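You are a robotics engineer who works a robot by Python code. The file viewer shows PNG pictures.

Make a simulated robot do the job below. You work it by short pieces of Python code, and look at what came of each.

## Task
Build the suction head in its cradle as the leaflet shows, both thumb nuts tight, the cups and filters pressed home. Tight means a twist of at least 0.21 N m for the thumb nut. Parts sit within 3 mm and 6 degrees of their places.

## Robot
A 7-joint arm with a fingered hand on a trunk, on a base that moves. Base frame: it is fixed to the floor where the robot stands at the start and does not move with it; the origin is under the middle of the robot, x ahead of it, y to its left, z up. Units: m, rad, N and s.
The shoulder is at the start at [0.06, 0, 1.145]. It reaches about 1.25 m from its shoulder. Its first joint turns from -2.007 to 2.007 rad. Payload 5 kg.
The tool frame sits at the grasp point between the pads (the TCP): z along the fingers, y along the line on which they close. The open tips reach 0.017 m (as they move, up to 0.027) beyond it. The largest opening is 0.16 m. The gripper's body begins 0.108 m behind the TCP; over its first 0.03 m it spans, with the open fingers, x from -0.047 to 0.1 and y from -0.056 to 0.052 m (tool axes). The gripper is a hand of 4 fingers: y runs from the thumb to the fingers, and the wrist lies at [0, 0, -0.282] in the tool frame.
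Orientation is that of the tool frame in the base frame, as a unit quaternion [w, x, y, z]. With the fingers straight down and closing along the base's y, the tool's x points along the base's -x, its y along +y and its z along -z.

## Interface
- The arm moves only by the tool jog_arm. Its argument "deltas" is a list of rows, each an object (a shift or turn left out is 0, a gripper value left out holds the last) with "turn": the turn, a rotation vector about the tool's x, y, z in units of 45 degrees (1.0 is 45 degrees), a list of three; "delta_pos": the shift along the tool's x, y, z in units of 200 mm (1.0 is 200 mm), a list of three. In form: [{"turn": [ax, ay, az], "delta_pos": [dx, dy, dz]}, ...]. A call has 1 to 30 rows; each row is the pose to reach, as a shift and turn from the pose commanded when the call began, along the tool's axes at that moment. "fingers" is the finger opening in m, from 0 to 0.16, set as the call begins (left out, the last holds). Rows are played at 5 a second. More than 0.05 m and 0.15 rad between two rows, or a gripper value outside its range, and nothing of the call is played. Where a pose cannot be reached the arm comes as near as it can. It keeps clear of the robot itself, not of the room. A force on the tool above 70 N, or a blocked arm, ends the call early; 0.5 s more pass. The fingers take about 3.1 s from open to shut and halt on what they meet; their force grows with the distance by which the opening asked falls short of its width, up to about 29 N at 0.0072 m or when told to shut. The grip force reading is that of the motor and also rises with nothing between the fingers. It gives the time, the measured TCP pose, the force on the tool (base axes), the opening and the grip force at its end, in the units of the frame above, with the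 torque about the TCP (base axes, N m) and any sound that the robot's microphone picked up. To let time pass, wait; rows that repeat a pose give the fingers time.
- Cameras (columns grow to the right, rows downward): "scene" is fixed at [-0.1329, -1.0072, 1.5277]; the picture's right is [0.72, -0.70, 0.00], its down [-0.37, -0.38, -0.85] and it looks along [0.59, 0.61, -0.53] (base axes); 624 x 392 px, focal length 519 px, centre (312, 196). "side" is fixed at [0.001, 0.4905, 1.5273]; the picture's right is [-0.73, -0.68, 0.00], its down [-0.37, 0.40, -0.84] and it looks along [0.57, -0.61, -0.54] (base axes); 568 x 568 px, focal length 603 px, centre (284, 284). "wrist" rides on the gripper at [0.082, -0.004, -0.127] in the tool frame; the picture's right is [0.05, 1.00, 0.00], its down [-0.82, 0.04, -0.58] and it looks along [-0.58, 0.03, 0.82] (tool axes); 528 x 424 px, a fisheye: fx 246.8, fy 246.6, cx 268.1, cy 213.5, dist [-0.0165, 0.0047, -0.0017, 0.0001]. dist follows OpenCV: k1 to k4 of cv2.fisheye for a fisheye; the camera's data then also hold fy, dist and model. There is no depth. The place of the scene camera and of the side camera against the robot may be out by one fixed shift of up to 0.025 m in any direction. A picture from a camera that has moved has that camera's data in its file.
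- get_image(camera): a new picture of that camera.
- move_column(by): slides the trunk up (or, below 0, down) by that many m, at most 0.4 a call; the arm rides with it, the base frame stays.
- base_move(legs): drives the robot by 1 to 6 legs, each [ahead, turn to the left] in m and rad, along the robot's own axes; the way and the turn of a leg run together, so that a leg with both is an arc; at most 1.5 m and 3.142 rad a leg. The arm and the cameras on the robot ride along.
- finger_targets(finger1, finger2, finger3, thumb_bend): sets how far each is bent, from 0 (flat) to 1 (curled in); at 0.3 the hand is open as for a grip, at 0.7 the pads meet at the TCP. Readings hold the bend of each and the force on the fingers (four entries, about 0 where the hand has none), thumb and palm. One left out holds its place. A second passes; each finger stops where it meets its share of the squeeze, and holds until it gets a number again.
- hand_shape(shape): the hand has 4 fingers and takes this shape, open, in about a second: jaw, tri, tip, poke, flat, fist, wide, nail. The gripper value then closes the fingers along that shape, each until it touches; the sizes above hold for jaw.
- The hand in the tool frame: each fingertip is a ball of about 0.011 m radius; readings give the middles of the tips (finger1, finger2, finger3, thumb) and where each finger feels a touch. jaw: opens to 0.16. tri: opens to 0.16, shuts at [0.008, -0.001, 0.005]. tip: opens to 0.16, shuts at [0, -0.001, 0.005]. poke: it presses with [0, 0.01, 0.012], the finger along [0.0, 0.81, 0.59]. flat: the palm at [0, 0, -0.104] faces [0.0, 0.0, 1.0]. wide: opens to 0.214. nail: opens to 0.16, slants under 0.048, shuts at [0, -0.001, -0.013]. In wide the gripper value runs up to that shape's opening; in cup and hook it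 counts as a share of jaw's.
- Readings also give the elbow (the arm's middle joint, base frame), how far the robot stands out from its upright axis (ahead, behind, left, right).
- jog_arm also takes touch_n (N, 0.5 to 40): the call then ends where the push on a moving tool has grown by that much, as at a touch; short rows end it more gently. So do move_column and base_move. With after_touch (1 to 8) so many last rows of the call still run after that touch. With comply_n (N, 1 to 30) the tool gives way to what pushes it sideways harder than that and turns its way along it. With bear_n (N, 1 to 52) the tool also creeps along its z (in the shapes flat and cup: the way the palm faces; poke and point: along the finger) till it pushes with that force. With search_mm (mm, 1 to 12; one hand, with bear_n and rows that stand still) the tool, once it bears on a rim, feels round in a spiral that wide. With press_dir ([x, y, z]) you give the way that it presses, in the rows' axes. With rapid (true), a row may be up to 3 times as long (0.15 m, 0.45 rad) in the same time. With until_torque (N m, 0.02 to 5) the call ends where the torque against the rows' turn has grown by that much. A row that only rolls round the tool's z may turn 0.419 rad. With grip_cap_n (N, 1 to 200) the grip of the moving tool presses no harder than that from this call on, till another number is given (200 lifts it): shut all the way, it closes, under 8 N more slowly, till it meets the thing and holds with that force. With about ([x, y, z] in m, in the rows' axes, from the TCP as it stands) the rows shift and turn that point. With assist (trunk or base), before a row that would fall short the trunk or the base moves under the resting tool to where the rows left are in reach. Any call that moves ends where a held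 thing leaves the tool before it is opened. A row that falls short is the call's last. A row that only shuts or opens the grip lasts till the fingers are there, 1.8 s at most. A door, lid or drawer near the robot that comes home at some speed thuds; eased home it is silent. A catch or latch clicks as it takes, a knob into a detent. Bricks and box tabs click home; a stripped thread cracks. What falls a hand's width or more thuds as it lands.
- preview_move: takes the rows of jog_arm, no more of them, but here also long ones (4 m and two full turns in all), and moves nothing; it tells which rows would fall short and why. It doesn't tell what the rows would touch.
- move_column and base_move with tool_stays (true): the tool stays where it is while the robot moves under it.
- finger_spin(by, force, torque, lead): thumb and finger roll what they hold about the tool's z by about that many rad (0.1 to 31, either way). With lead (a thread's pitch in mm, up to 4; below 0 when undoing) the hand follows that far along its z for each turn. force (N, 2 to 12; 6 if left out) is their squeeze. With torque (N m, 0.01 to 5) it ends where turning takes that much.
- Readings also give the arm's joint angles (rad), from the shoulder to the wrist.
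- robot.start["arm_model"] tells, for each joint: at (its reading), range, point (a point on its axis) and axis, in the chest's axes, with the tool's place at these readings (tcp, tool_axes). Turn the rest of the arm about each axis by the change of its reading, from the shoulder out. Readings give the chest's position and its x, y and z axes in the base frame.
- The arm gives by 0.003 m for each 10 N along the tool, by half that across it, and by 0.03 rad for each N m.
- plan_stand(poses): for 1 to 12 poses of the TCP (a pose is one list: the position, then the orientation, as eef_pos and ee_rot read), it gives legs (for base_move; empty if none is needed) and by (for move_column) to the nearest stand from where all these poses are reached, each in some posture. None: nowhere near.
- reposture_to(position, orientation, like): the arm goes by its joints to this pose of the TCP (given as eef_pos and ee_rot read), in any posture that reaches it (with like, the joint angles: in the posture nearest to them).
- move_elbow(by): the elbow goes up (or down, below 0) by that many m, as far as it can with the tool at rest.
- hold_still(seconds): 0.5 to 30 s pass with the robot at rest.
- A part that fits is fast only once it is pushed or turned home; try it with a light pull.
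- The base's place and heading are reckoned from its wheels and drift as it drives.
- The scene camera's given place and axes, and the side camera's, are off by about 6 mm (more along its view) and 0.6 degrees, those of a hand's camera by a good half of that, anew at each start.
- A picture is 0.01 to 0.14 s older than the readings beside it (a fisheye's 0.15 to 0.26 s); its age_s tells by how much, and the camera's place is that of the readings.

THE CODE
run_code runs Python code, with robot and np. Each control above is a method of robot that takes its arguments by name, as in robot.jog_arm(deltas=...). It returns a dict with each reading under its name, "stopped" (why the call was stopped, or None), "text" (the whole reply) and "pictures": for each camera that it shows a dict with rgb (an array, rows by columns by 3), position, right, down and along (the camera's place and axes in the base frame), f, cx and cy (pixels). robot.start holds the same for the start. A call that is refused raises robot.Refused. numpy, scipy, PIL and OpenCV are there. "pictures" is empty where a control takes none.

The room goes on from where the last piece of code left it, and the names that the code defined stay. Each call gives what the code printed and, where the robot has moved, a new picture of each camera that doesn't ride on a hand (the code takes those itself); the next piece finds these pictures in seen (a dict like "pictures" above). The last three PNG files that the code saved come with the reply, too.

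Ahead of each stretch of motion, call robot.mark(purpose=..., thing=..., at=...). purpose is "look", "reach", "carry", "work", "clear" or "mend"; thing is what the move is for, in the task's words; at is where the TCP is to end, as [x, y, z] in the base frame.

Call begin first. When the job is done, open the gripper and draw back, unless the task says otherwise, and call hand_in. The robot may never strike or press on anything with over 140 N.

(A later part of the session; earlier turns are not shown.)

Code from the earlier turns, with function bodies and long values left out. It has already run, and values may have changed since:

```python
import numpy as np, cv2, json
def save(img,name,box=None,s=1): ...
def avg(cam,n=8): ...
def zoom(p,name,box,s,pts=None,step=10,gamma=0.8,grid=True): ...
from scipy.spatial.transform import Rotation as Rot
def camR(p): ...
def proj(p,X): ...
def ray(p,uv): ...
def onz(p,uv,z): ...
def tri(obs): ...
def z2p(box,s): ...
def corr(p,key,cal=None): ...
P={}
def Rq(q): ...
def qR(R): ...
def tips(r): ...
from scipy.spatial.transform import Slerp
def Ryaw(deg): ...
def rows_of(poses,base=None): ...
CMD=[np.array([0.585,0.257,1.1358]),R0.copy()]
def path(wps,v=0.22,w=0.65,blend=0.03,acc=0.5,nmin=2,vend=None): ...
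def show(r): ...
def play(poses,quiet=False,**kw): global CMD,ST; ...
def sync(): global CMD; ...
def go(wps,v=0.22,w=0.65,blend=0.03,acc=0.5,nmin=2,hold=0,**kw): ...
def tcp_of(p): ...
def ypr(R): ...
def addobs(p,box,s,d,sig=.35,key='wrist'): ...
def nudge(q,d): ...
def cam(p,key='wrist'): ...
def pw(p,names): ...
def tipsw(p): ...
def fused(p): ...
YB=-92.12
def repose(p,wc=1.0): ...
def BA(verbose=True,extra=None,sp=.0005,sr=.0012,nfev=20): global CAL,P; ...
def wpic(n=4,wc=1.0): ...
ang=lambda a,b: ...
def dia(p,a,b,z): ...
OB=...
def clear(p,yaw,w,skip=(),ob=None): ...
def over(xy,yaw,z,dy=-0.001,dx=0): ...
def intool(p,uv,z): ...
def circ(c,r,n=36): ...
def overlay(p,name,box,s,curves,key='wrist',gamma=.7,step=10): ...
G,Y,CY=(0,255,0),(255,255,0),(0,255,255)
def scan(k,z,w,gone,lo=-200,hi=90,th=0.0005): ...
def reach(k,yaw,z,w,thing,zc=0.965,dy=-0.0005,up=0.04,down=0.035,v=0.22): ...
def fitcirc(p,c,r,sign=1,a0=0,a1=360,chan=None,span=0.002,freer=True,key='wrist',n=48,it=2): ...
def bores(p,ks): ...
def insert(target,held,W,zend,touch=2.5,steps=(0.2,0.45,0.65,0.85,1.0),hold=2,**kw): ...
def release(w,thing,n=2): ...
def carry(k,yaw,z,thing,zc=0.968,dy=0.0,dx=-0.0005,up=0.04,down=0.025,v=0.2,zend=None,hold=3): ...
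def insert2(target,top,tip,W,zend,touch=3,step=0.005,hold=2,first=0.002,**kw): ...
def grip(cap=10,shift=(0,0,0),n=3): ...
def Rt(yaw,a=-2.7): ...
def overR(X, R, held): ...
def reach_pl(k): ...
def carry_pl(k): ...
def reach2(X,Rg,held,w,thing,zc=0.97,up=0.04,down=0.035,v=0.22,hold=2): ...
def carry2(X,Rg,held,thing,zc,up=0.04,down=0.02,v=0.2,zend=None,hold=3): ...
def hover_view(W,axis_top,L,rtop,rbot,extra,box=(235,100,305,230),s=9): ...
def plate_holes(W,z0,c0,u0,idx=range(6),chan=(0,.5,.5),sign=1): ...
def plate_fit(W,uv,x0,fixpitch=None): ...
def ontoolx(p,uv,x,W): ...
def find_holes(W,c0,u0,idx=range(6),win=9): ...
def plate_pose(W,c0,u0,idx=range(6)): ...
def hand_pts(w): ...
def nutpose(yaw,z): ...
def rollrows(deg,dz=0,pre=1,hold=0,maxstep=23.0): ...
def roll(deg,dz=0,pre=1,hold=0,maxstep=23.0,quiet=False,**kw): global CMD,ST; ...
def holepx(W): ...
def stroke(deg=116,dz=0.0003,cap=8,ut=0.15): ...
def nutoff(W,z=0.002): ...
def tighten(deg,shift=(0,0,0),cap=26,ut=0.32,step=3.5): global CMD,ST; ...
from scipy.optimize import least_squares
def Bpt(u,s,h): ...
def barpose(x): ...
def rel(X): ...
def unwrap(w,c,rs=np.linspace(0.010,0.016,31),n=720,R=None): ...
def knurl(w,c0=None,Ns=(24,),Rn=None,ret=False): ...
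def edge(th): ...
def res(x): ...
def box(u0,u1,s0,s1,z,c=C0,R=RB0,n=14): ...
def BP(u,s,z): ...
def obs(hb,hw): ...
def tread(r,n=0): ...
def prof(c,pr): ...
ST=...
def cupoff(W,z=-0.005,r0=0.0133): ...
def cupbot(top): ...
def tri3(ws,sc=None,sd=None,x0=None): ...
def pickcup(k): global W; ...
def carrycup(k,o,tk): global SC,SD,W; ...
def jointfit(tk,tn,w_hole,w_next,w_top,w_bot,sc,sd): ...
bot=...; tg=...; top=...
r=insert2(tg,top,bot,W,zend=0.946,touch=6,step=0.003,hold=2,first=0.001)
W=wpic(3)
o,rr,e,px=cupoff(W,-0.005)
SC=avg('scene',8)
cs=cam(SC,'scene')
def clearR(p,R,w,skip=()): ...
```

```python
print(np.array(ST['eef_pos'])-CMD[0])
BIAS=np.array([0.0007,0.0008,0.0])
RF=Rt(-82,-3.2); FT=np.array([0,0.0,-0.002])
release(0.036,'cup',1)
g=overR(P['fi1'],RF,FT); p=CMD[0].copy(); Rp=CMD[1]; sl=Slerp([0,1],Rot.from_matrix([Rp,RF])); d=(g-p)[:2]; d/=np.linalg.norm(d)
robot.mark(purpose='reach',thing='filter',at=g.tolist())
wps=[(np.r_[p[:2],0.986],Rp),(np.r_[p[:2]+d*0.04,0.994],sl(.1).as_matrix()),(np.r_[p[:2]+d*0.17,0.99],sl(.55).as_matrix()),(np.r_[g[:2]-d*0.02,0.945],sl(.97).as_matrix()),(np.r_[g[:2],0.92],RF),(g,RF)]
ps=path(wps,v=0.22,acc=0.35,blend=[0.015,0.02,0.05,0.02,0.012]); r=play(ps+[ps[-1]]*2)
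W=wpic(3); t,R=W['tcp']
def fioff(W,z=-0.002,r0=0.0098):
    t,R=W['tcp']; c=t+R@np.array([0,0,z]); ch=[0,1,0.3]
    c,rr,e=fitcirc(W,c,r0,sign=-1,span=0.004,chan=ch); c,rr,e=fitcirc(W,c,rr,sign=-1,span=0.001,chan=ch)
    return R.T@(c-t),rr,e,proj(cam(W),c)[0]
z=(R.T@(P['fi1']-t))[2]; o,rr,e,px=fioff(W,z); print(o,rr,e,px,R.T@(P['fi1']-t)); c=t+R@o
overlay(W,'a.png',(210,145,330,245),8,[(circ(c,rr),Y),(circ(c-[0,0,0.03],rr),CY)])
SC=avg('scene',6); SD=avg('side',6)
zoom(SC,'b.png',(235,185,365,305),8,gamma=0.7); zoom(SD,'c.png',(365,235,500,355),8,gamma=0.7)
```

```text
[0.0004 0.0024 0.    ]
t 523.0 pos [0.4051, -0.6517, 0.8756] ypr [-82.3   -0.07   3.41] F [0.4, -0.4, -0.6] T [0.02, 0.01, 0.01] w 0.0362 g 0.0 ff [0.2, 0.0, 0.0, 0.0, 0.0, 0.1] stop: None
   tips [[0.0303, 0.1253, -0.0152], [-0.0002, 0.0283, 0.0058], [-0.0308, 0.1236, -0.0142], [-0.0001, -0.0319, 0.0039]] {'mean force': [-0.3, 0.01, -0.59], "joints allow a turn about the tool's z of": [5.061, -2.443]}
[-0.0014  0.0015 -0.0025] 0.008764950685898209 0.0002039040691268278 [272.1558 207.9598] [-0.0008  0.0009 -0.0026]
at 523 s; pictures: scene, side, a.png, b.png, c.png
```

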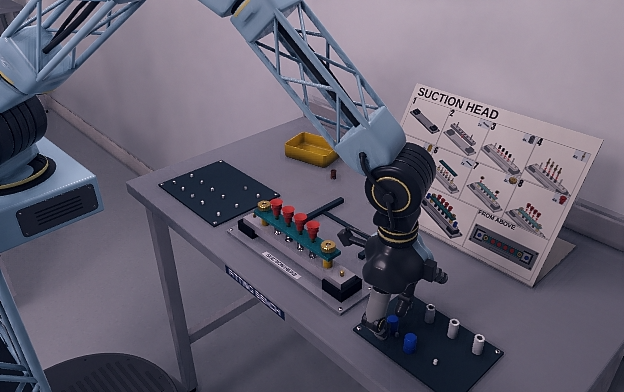

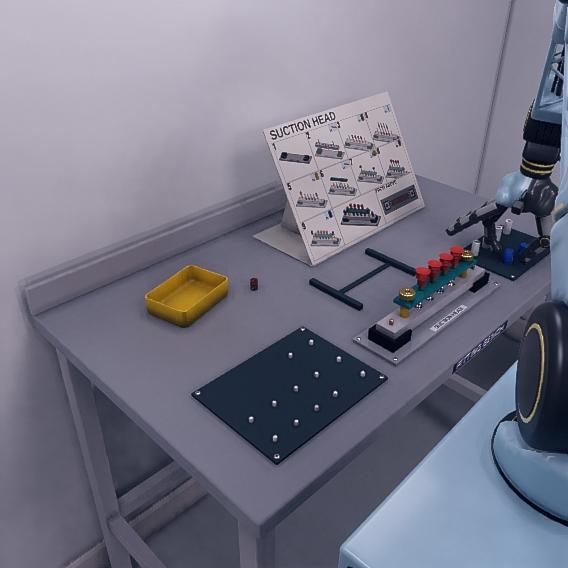

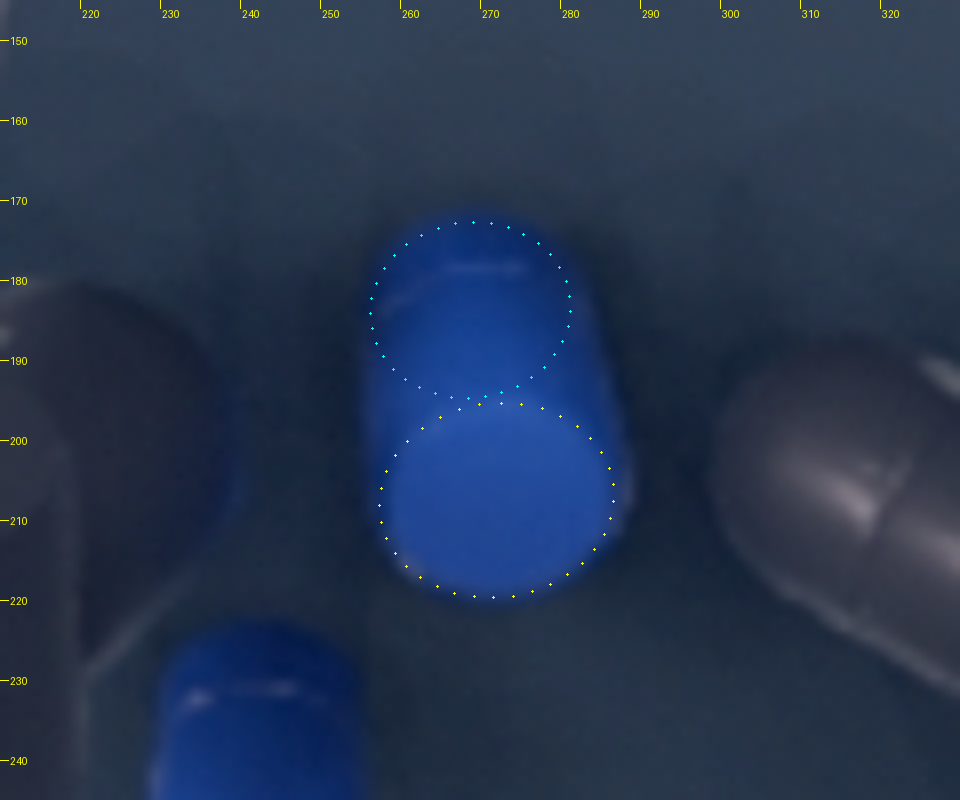

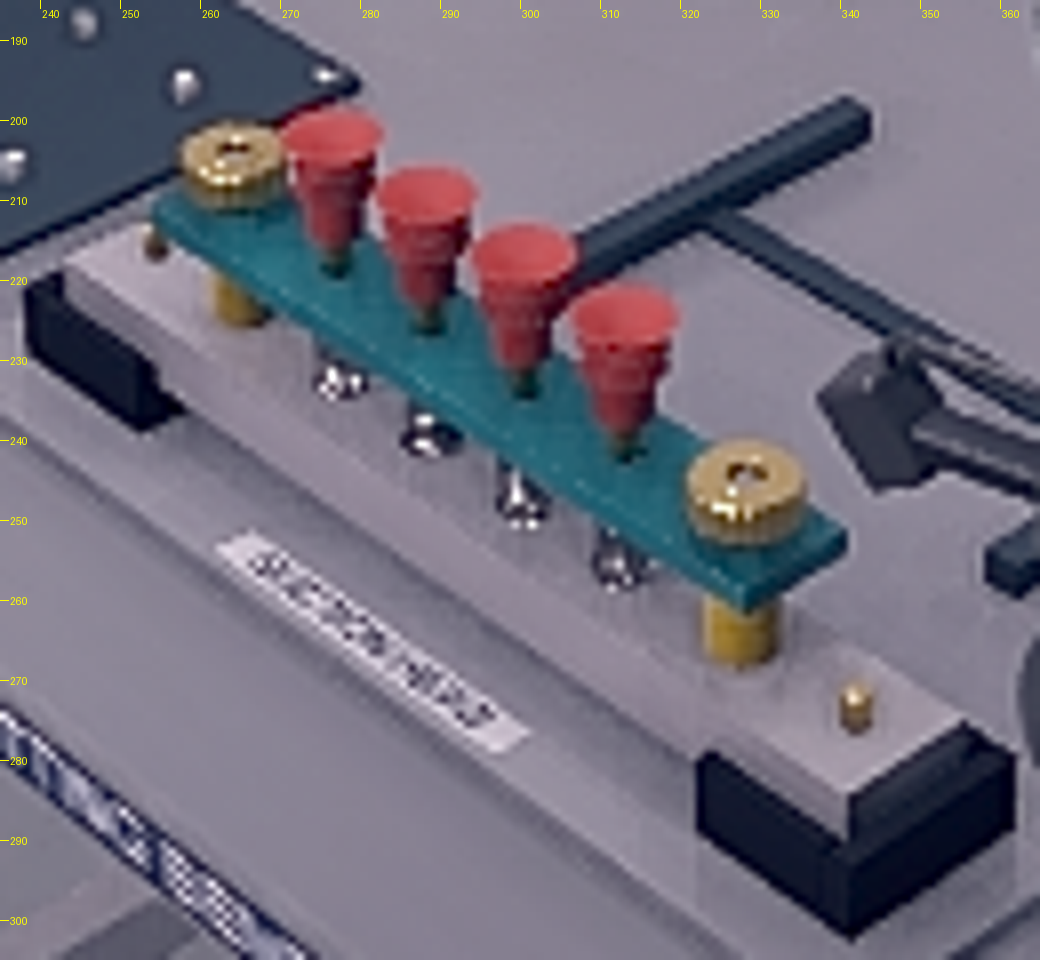

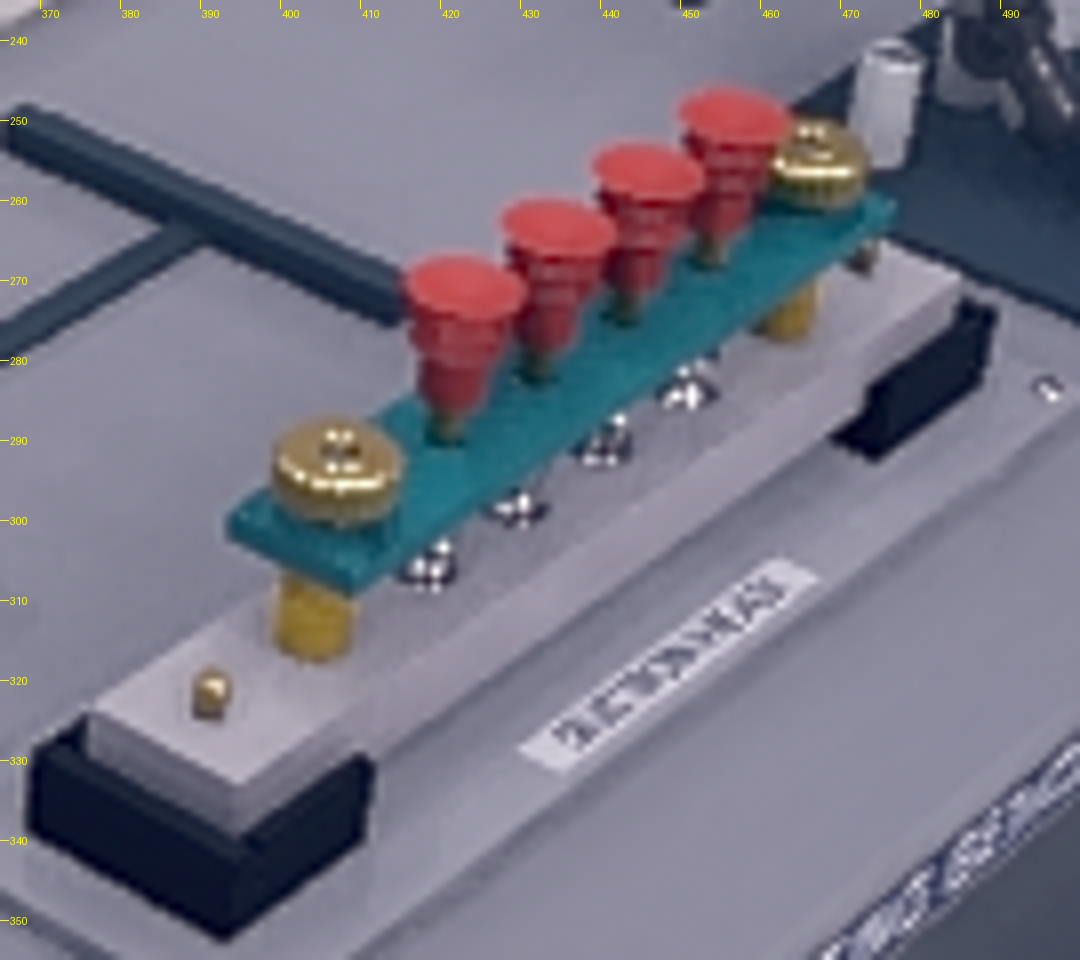

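```python
RN=Rt(YB,-3.2)
def gripfi(o):
    global W
    r=grip(12,shift=CMD[1]@np.r_[o[0],(o[1]-0.0003)*0.85,0],n=6)
    W=wpic(2); o,rr,e,px=fioff(W,o[2],0.0088); print('held',o,rr,e,px)
    return o,min(r['finger forces'][1],r['finger forces'][4])>3 and np.linalg.norm(o[:2])<0.003
o,ok=gripfi(o)
if ok:
    OB.pop('fi1',None)
    bot=o+RN.T@np.array([0,0,-0.030]); g=overR(P['NL']+[0,0,0.015],RN,bot); p=CMD[0].copy(); Rp=CMD[1]; sl=Slerp([0,1],Rot.from_matrix([Rp,RN])); d=(g-p)[:2]; d/=np.linalg.norm(d)
    robot.mark(purpose='carry',thing='filter',at=[g[0],g[1],0.912])
    wps=[(np.r_[p[:2],0.925],Rp),(np.r_[p[:2]+d*0.10,1.003],sl(.35).as_matrix()),(np.r_[g[:2]-d*0.02,1.005],sl(.97).as_matrix()),(np.r_[g[:2],0.98],RN),(g,RN)]
    ps=path(wps,v=0.2,acc=0.33,blend=[0.02,0.04,0.02,0.012]); r=play(ps+[ps[-1]]*3)
    W=wpic(4); o,rr,e,px=fioff(W,o[2],0.0088); print('hover',o,rr,e,px); t,R=W['tcp']; c=t+R@o
    SC=avg('scene',8); SD=avg('side',8)
    cur=[(circ(c,0.0088),Y),(circ(c-[0,0,0.030],0.0097),CY),(circ(P['NL'],0.004),G),(circ(P['NL']-[0,0,0.0083],0.004),G)]
    overlay(W,'a.png',(230,130,310,230),10,cur,step=5); overlay(SC,'b.png',(237,183,272,225),20,cur,key='scene',step=5); overlay(SD,'c.png',(375,288,410,332),20,cur,key='side',step=5)
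    for nm,cc in(('wrist',cam(W)),('scene',cam(SC,'scene')),('side',cam(SD,'side'))): print(nm,np.round(proj(cc,np.array([c,c-[0,0,0.03],P['NL'],P['NL']-[0,0,0.0083]])),1).tolist())
```

```text
t 524.7 pos [0.4088, -0.6522, 0.8753] ypr [-82.21  -0.14   3.32] F [0.3, 0.6, 0.1] T [0.05, 0.03, -0.01] w 0.0173 g 12.1 ff [0.0, 9.9, 0.1, 0.1, 10.0, 0.1] stop: None
   tips [[0.03, 0.1135, -0.0052], [0.0, 0.0178, 0.0059], [-0.0294, 0.1109, -0.0039], [0.0001, -0.0212, 0.0039]] {'mean force': [-0.05, 0.1, 0.06], 'touch': [None, [-0.0013, 0.0084, 0.0045], None, [0.0009, -0.0108, 0.004]], "joints allow a turn about the tool's z of": [5.061, -2.443]}
held [-0.0019 -0.0001 -0.0025] 0.008774795871109676 0.00023741587794497384 [269.352 208.514]
t 528.9 pos [0.4355, -0.2495, 0.9329] ypr [-92.03  -0.02   3.65] F [0.0, 0.0, -0.2] T [0.02, -0.02, -0.02] w 0.0168 g 12.3 ff [0.1, 9.5, 0.0, 0.0, 9.7, 0.0] stop: None
   tips [[0.0305, 0.0969, 0.0037], [0.0, 0.0178, 0.0059], [-0.0307, 0.0966, 0.0039], [0.0001, -0.0212, 0.0039]] {'mean force': [0.58, 0.02, -0.04], 'touch': [None, [-0.0008, 0.0091, 0.0056], None, [0.0019, -0.0109, 0.0035]], "joints allow a turn about the tool's z of": [4.712, -3.491]}
hover [-0.0017  0.0005 -0.0025] 0.009252864675676296 0.0004324869514975598 [270.3917 208.2588]
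wrist [[270.4, 208.3], [267.2, 184.4], [266.1, 177.5], [265.5, 172.7]]
scene [[252.7, 196.3], [253.7, 208.1], [254.5, 213.6], [254.8, 216.7]]
side [[393.7, 300.0], [391.9, 314.3], [391.6, 320.2], [391.1, 324.1]]
at 529 s; pictures: scene, side, a.png, b.png, c.png
```

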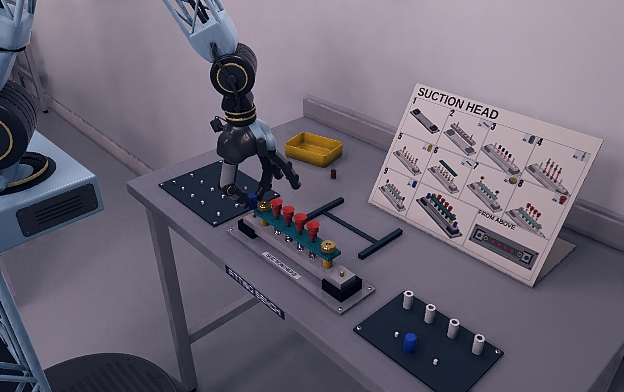

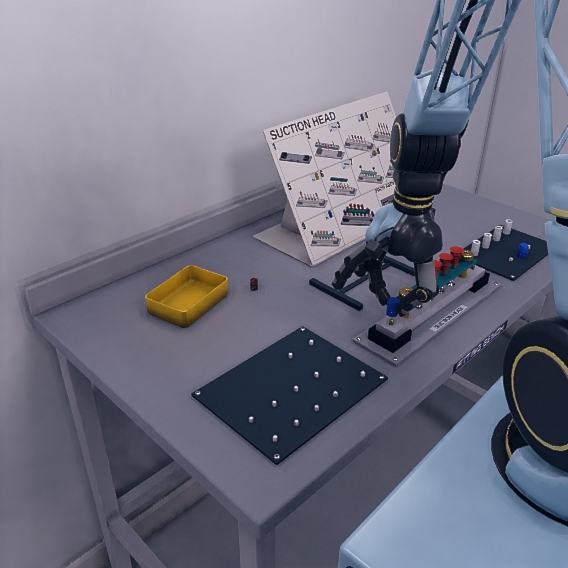

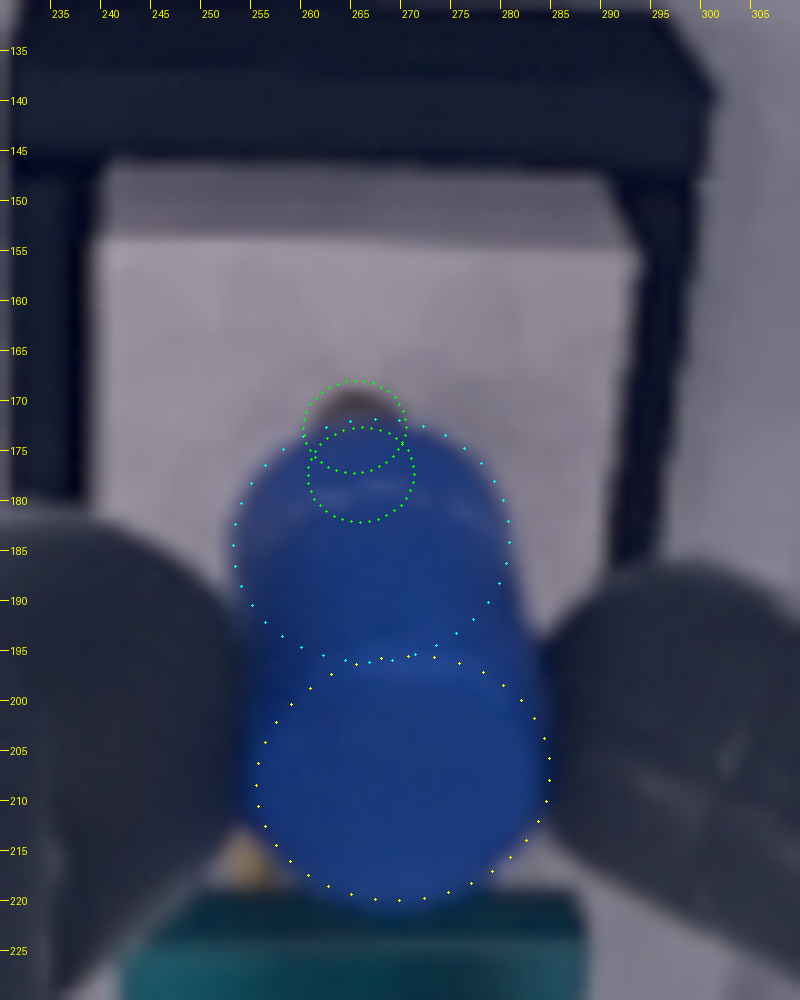

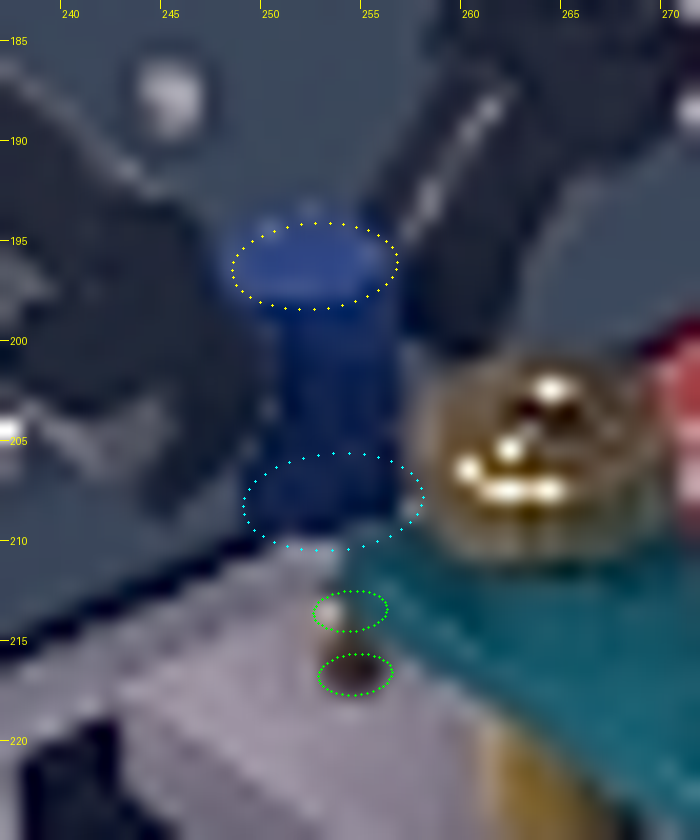

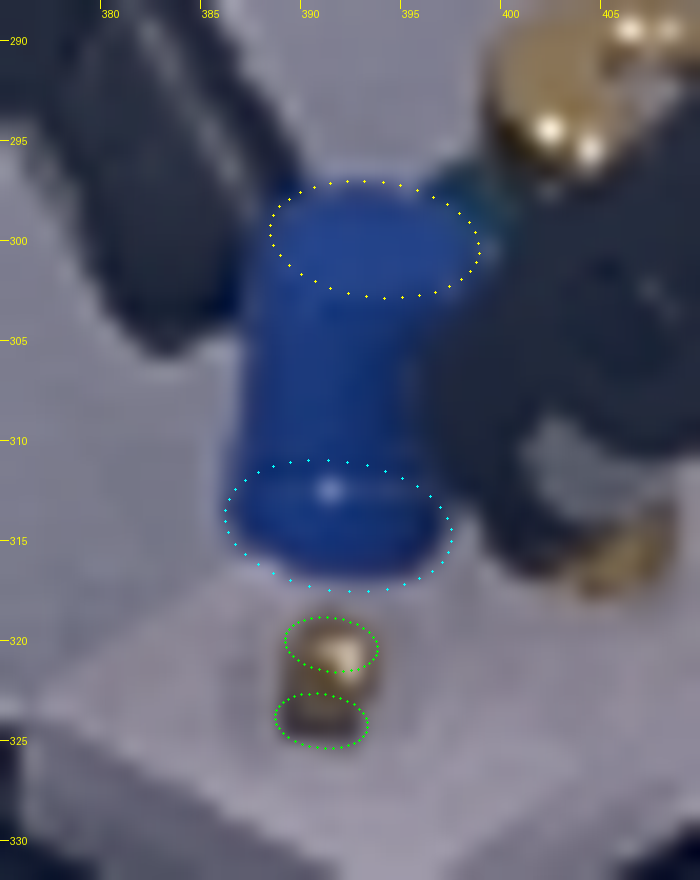

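```python
def jointfi(tk,w_base,w_top,w_bot,sc,sd):
    t,R=W['tcp']; cw=cam(W); cs=cam(SC,'scene'); cd=cam(SD,'side')
    def rs(x):
        d,a,b,s=x[:3],x[3:6],x[6:9],x[9:12]
        out=[(proj(cw,s-d-[0,0,0.0083])[0]-w_base)*1.5,(proj(cw,a-d)[0]-w_top)*1.5,(proj(cw,b-d)[0]-w_bot)*1.5]
        for c,q in((cs,sc),(cd,sd)): out+=[proj(c,X)[0]-u for X,u in zip((a,b,s),q) if u is not None]
        out+=[d/0.003,(s-P[tk])/0.002,[(np.linalg.norm(a-b)-0.0295)/0.001]]
        return np.concatenate(out)
    f=least_squares(rs,np.r_[0,0,0,t+[0,0,.002],t-[0,0,.028],P[tk]],x_scale=0.001); x=f.x; d,a,b,s=x[:3],x[3:6],x[6:9],x[9:12]
    print('d',d,'axis',a-b,'bot-nipple',b-s,'nipple',s,np.round(f.fun,1))
    return s-d,R.T@(a-d-t),R.T@(b-d-t)
tg,top,bot=jointfi('NL',(265.5,173.2),(269.6,208.6),(266.7,184.6),[(252.3,195.8),(253.2,207.3),(254.5,213.6)],[(393.7,300),(391.9,313.7),(391.5,320.2)])
print(tg,top,bot,W['tcp'][0])
r=insert2(tg,top,bot,W,zend=0.906,touch=6,step=0.003,hold=2,first=0.001)
print('heard',r.get('heard'))
W=wpic(3); t,R=W['tcp']; c=t+R@top; print(c,t+R@bot)
SC=avg('scene',8); SD=avg('side',8)
cur=[(circ(c,0.0088),Y),(circ(P['NL']-[0,0,0.0083],0.0097),G)]
overlay(W,'a.png',(230,130,310,230),8,cur,step=5); overlay(SC,'b.png',(237,190,272,232),16,cur,key='scene',step=5); overlay(SD,'c.png',(375,293,410,337),16,cur,key='side',step=5)
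```

```text
d [ 0.0001  0.0003 -0.0002] axis [-0.0001 -0.0002  0.0294] bot-nipple [-0.0006  0.0026  0.0152] nipple [ 0.4357 -0.2533  0.8925] [-0.  -0.  -0.  -0.   0.   0.  -0.   0.  -0.   0.   0.1 -0.   0.  -0.2 -0.   0.2  0.   0.   0.   0.1 -0.1  0.  -0.   0.  -0.1]
[ 0.4356 -0.2535  0.8927] [-0.0011 -0.0001 -0.0038] [-0.0009 -0.0018  0.0256] [ 0.4353 -0.25    0.9336]
corr mm [ 0.66 -2.42] tilt deg [-0.32  0.22  0.  ] dz 0.0276
t 531.7 pos [0.4369, -0.2507, 0.9089] ypr [-92.28  -0.42   3.25] F [-0.6, 0.1, 2.0] T [0.0, -0.03, -0.01] w 0.0139 g 12.0 ff [0.0, 9.9, 0.1, 0.0, 10.5, 0.0] stop: stopped in row 12: the force on the tool changed by as much as was asked; the commanded pose now lies on the row's line, as far along as the tool got
   tips [[0.0305, 0.0969, 0.0037], [0.0001, 0.0144, 0.005], [-0.0304, 0.0945, 0.0034], [-0.0001, -0.0179, 0.0027]] {'mean force': [-2.5, 0.73, 7.11], 'touch': [None, [0.0004, 0.0084, 0.0054], None, [0.0005, -0.0108, 0.0037]], "joints allow a turn about the tool's z of": [4.712, -3.491], 'heard': 'snap', 'stopped in row 12': "the force on the tool changed by as much as was asked; the commanded pose now lies on the row's line, as far along as the tool got"}
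heard snap
[ 0.4359 -0.2533  0.9127] [ 0.4358 -0.2533  0.8832]
at 532 s; pictures: scene, side, a.png, b.png, c.png
```

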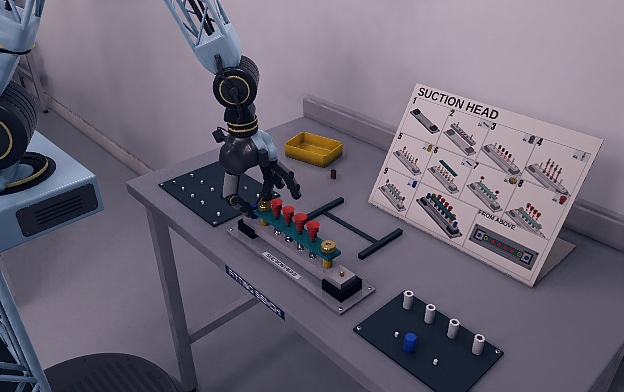

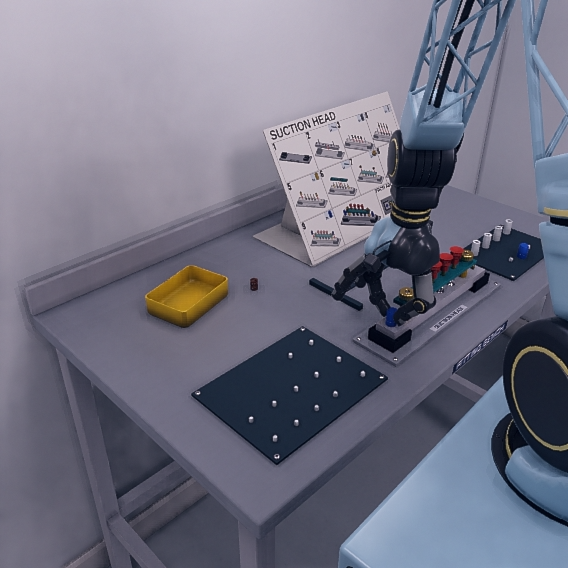

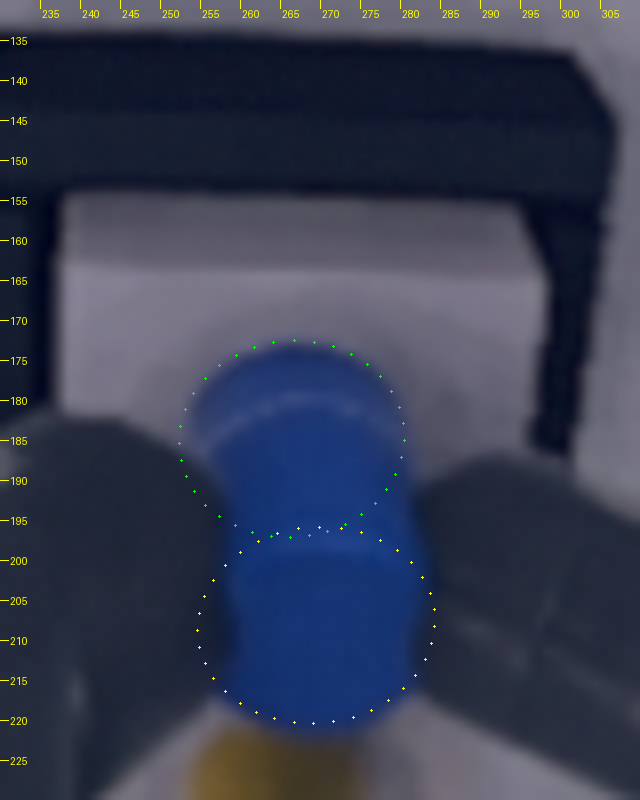

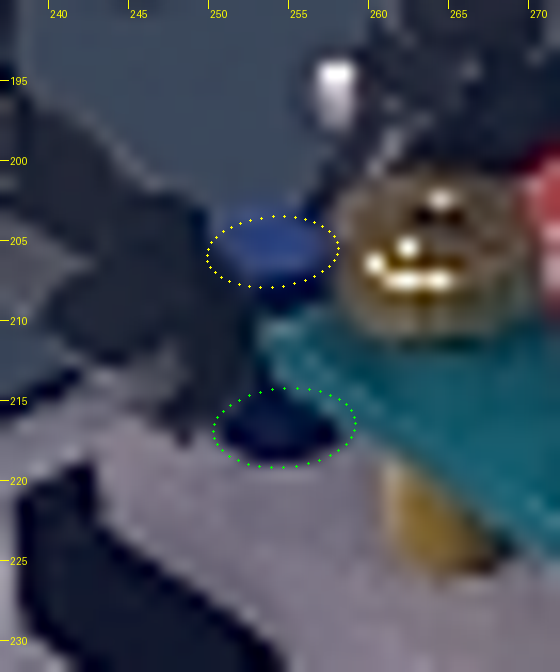

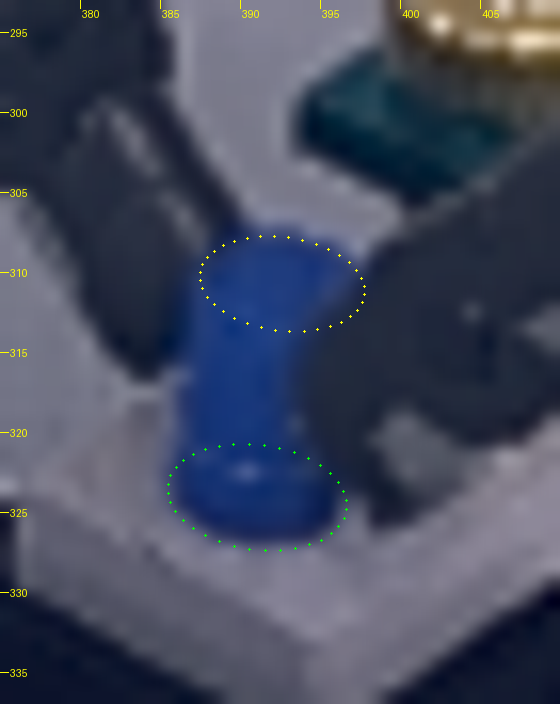

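```python
BIAS=np.array([0.0003,0.0018,0.0])
RF=Rt(-84,-3.4); FT=np.array([0,0.0003,-0.0015])
release(0.036,'filter',1)
g=overR(P['fi2']+[0.0005,-0.0005,0],RF,FT); p=CMD[0].copy(); Rp=CMD[1]; sl=Slerp([0,1],Rot.from_matrix([Rp,RF])); d=(g-p)[:2]; d/=np.linalg.norm(d)
robot.mark(purpose='reach',thing='filter',at=g.tolist())
wps=[(np.r_[p[:2],0.965],Rp),(np.r_[p[:2]+d*0.04,0.992],sl(.1).as_matrix()),(np.r_[p[:2]+d*0.27,0.992],sl(.6).as_matrix()),(np.r_[g[:2]-d*0.02,0.94],sl(.97).as_matrix()),(np.r_[g[:2],0.918],RF),(g,RF)]
ps=path(wps,v=0.22,acc=0.35,blend=[0.02,0.02,0.05,0.02,0.012]); r=play(ps+[ps[-1]]*2)
W=wpic(3); t,R=W['tcp']
z=(R.T@(P['fi2']-t))[2]; o,rr,e,px=fioff(W,z,0.0088); print(o,rr,e,px,R.T@(P['fi2']-t)); c=t+R@o
overlay(W,'a.png',(210,145,330,245),8,[(circ(c,rr),Y),(circ(c-[0,0,0.03],rr),CY)])
SC=avg('scene',6); SD=avg('side',6)
zoom(SC,'b.png',(235,185,365,305),8,gamma=0.7); zoom(SD,'c.png',(365,235,500,355),8,gamma=0.7)
```

```text
t 537.6 pos [0.3942, -0.6971, 0.8754] ypr [-84.49  -0.25   3.48] F [-0.8, 0.8, -0.6] T [-0.01, 0.0, -0.01] w 0.0351 g 0.0 ff [0.0, 0.1, 0.0, 0.0, 0.1, 0.0] stop: None
   tips [[0.0299, 0.1257, -0.0146], [0.0001, 0.0282, 0.0064], [-0.0302, 0.1247, -0.0149], [0.0001, -0.0313, 0.0044]] {'mean force': [0.08, -0.16, 0.0], "joints allow a turn about the tool's z of": [4.887, -2.443]}
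[-0.0009  0.0001 -0.0023] 0.010085508618528876 0.00019197182039494583 [269.8832 206.9615] [-0.0003  0.0008 -0.0023]
at 538 s; pictures: scene, side, a.png, b.png, c.png
```

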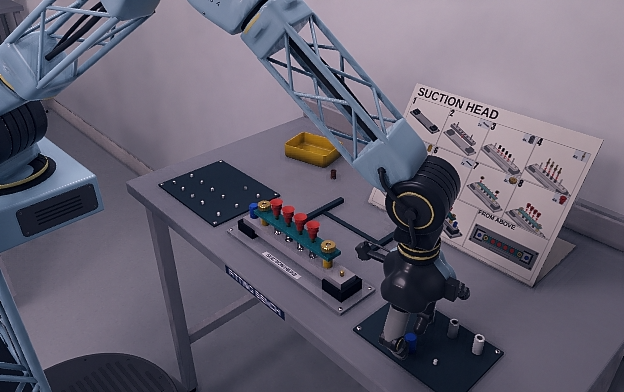

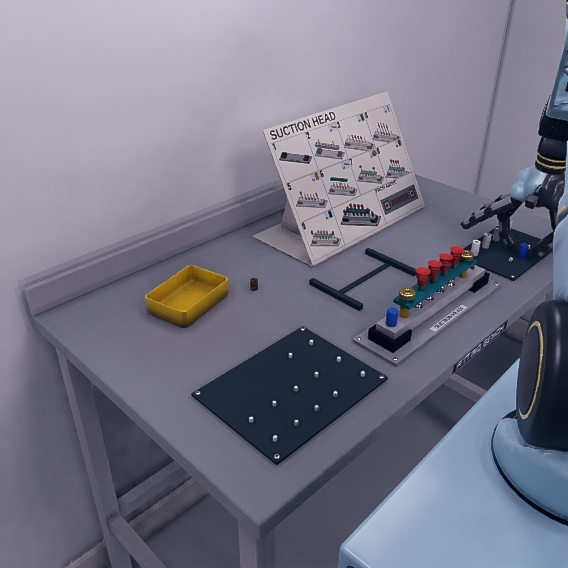

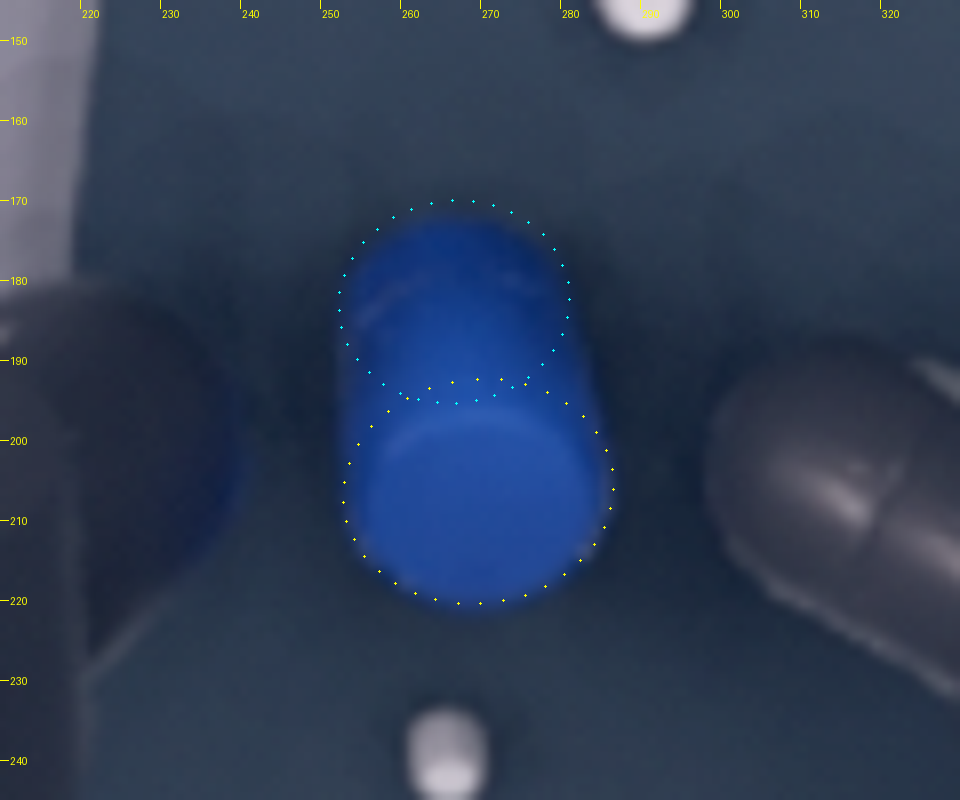

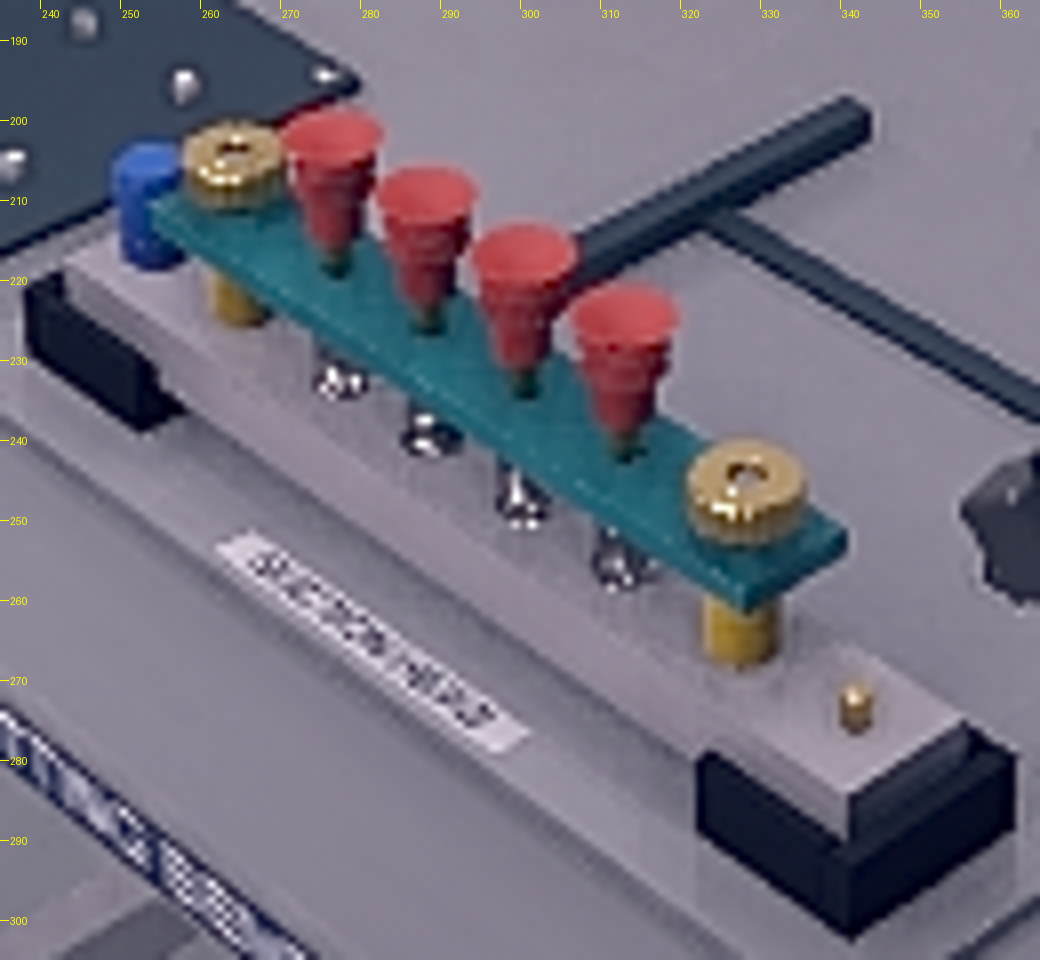

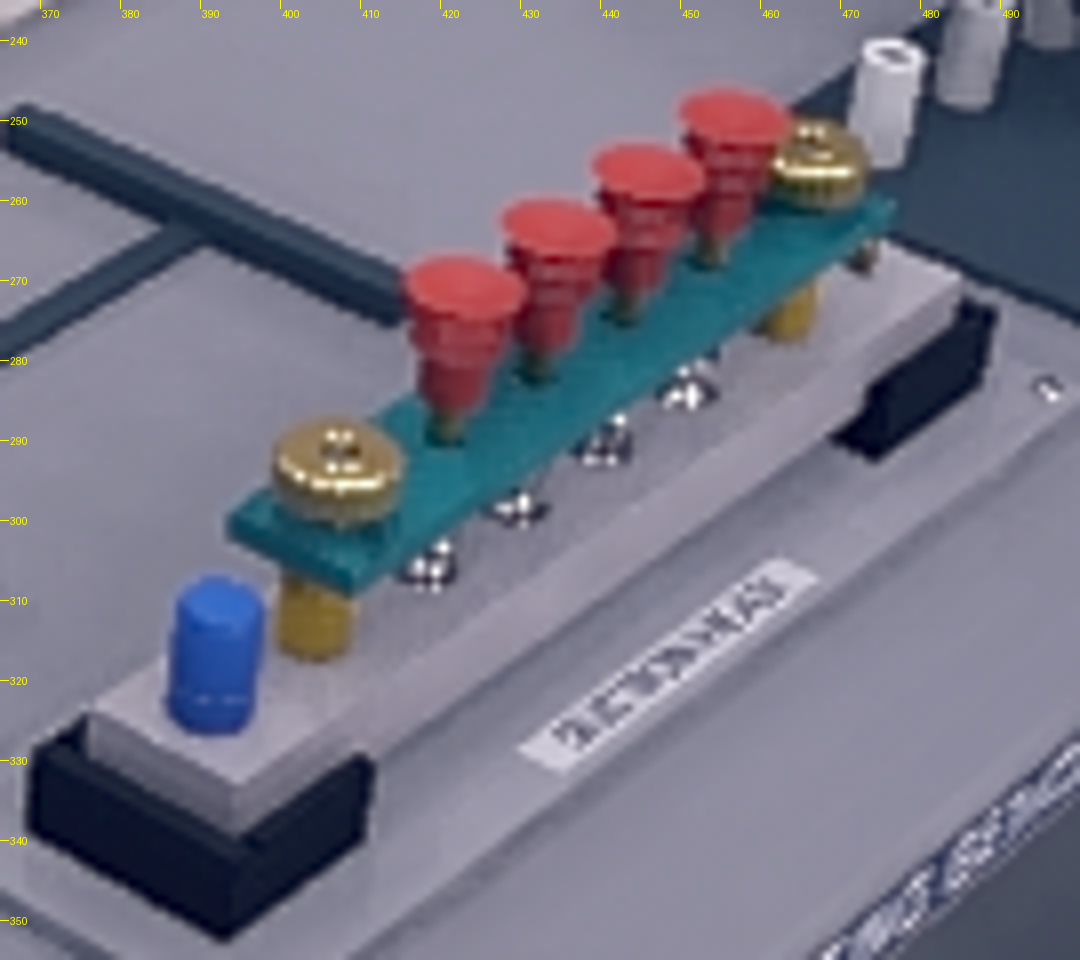

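```python
o=np.array([-0.0013,0.0001,-0.0023])
o,ok=gripfi(o)
if ok:
    OB.pop('fi2',None); o=np.array([-0.0011,0,-0.0033])
    bot=o+RN.T@np.array([0,0,-0.0295]); g=overR(P['NR']+[0,0,0.015],RN,bot); p=CMD[0].copy(); Rp=CMD[1]; sl=Slerp([0,1],Rot.from_matrix([Rp,RN])); d=(g-p)[:2]; d/=np.linalg.norm(d)
    robot.mark(purpose='carry',thing='filter',at=[g[0],g[1],0.91])
    wps=[(np.r_[p[:2],0.925],Rp),(np.r_[p[:2]+d*0.06,0.948],sl(.35).as_matrix()),(np.r_[g[:2]-d*0.012,0.947],sl(.97).as_matrix()),(g,RN)]
    ps=path(wps,v=0.17,acc=0.3,blend=[0.02,0.03,0.012]); r=play(ps+[ps[-1]]*3)
    W=wpic(4); t,R=W['tcp']; c=t+R@o
    SC=avg('scene',8); SD=avg('side',8)
    cur=[(circ(c,0.0088),Y),(circ(c-[0,0,0.0295],0.0097),CY),(circ(P['NR'],0.004),G),(circ(P['NR']-[0,0,0.0083],0.004),G)]
    overlay(W,'a.png',(230,130,310,230),10,cur,step=5); overlay(SC,'b.png',(325,240,360,282),20,cur,key='scene',step=5); overlay(SD,'c.png',(457,235,492,279),20,cur,key='side',step=5)
    for nm,cc in(('wrist',cam(W)),('scene',cam(SC,'scene')),('side',cam(SD,'side'))): print(nm,np.round(proj(cc,np.array([c,c-[0,0,0.0295],P['NR'],P['NR']-[0,0,0.0083]])),1).tolist())
```

```text
t 539.2 pos [0.3955, -0.6988, 0.8754] ypr [-84.49  -0.25   3.48] F [1.3, -0.6, -0.5] T [-0.03, 0.0, 0.01] w 0.0159 g 12.0 ff [0.1, 11.4, 0.1, 0.0, 11.3, 0.1] stop: None
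   tips [[0.0301, 0.1128, -0.0054], [0.0, 0.0184, 0.0057], [-0.0295, 0.1132, -0.005], [0.0007, -0.0195, 0.0041]] {'mean force': [0.27, -0.04, 0.07], 'touch': [None, [0.0011, 0.0097, 0.0055], None, [0.0019, -0.0101, 0.0036]], "joints allow a turn about the tool's z of": [4.887, -2.443]}
held [-0.0005  0.0011 -0.0022] 0.00882718582192425 0.00022659530501382722 [271.5726 206.4039]
t 542.0 pos [0.4252, -0.5195, 0.9338] ypr [-91.94   0.05   3.24] F [-0.3, 0.7, -0.1] T [-0.01, -0.02, 0.02] w 0.0158 g 12.4 ff [0.0, 11.0, 0.0, 0.0, 11.1, 0.0] stop: None
   tips [[0.0302, 0.0954, 0.0047], [0.0, 0.0184, 0.0057], [-0.03, 0.0953, 0.0044], [0.0007, -0.0195, 0.0041]] {'mean force': [-0.39, 0.06, -0.12], 'touch': [None, [0.001, 0.0101, 0.005], None, [0.0029, -0.0105, 0.0034]], "joints allow a turn about the tool's z of": [4.887, -2.967]}
wrist [[269.7, 208.1], [266.9, 184.5], [265.7, 175.1], [265.2, 170.4]]
scene [[342.9, 252.8], [342.4, 265.5], [342.3, 272.0], [342.2, 275.5]]
side [[477.1, 245.5], [474.4, 258.4], [473.1, 265.0], [472.4, 268.5]]
at 542 s; pictures: scene, side, a.png, b.png, c.png
```

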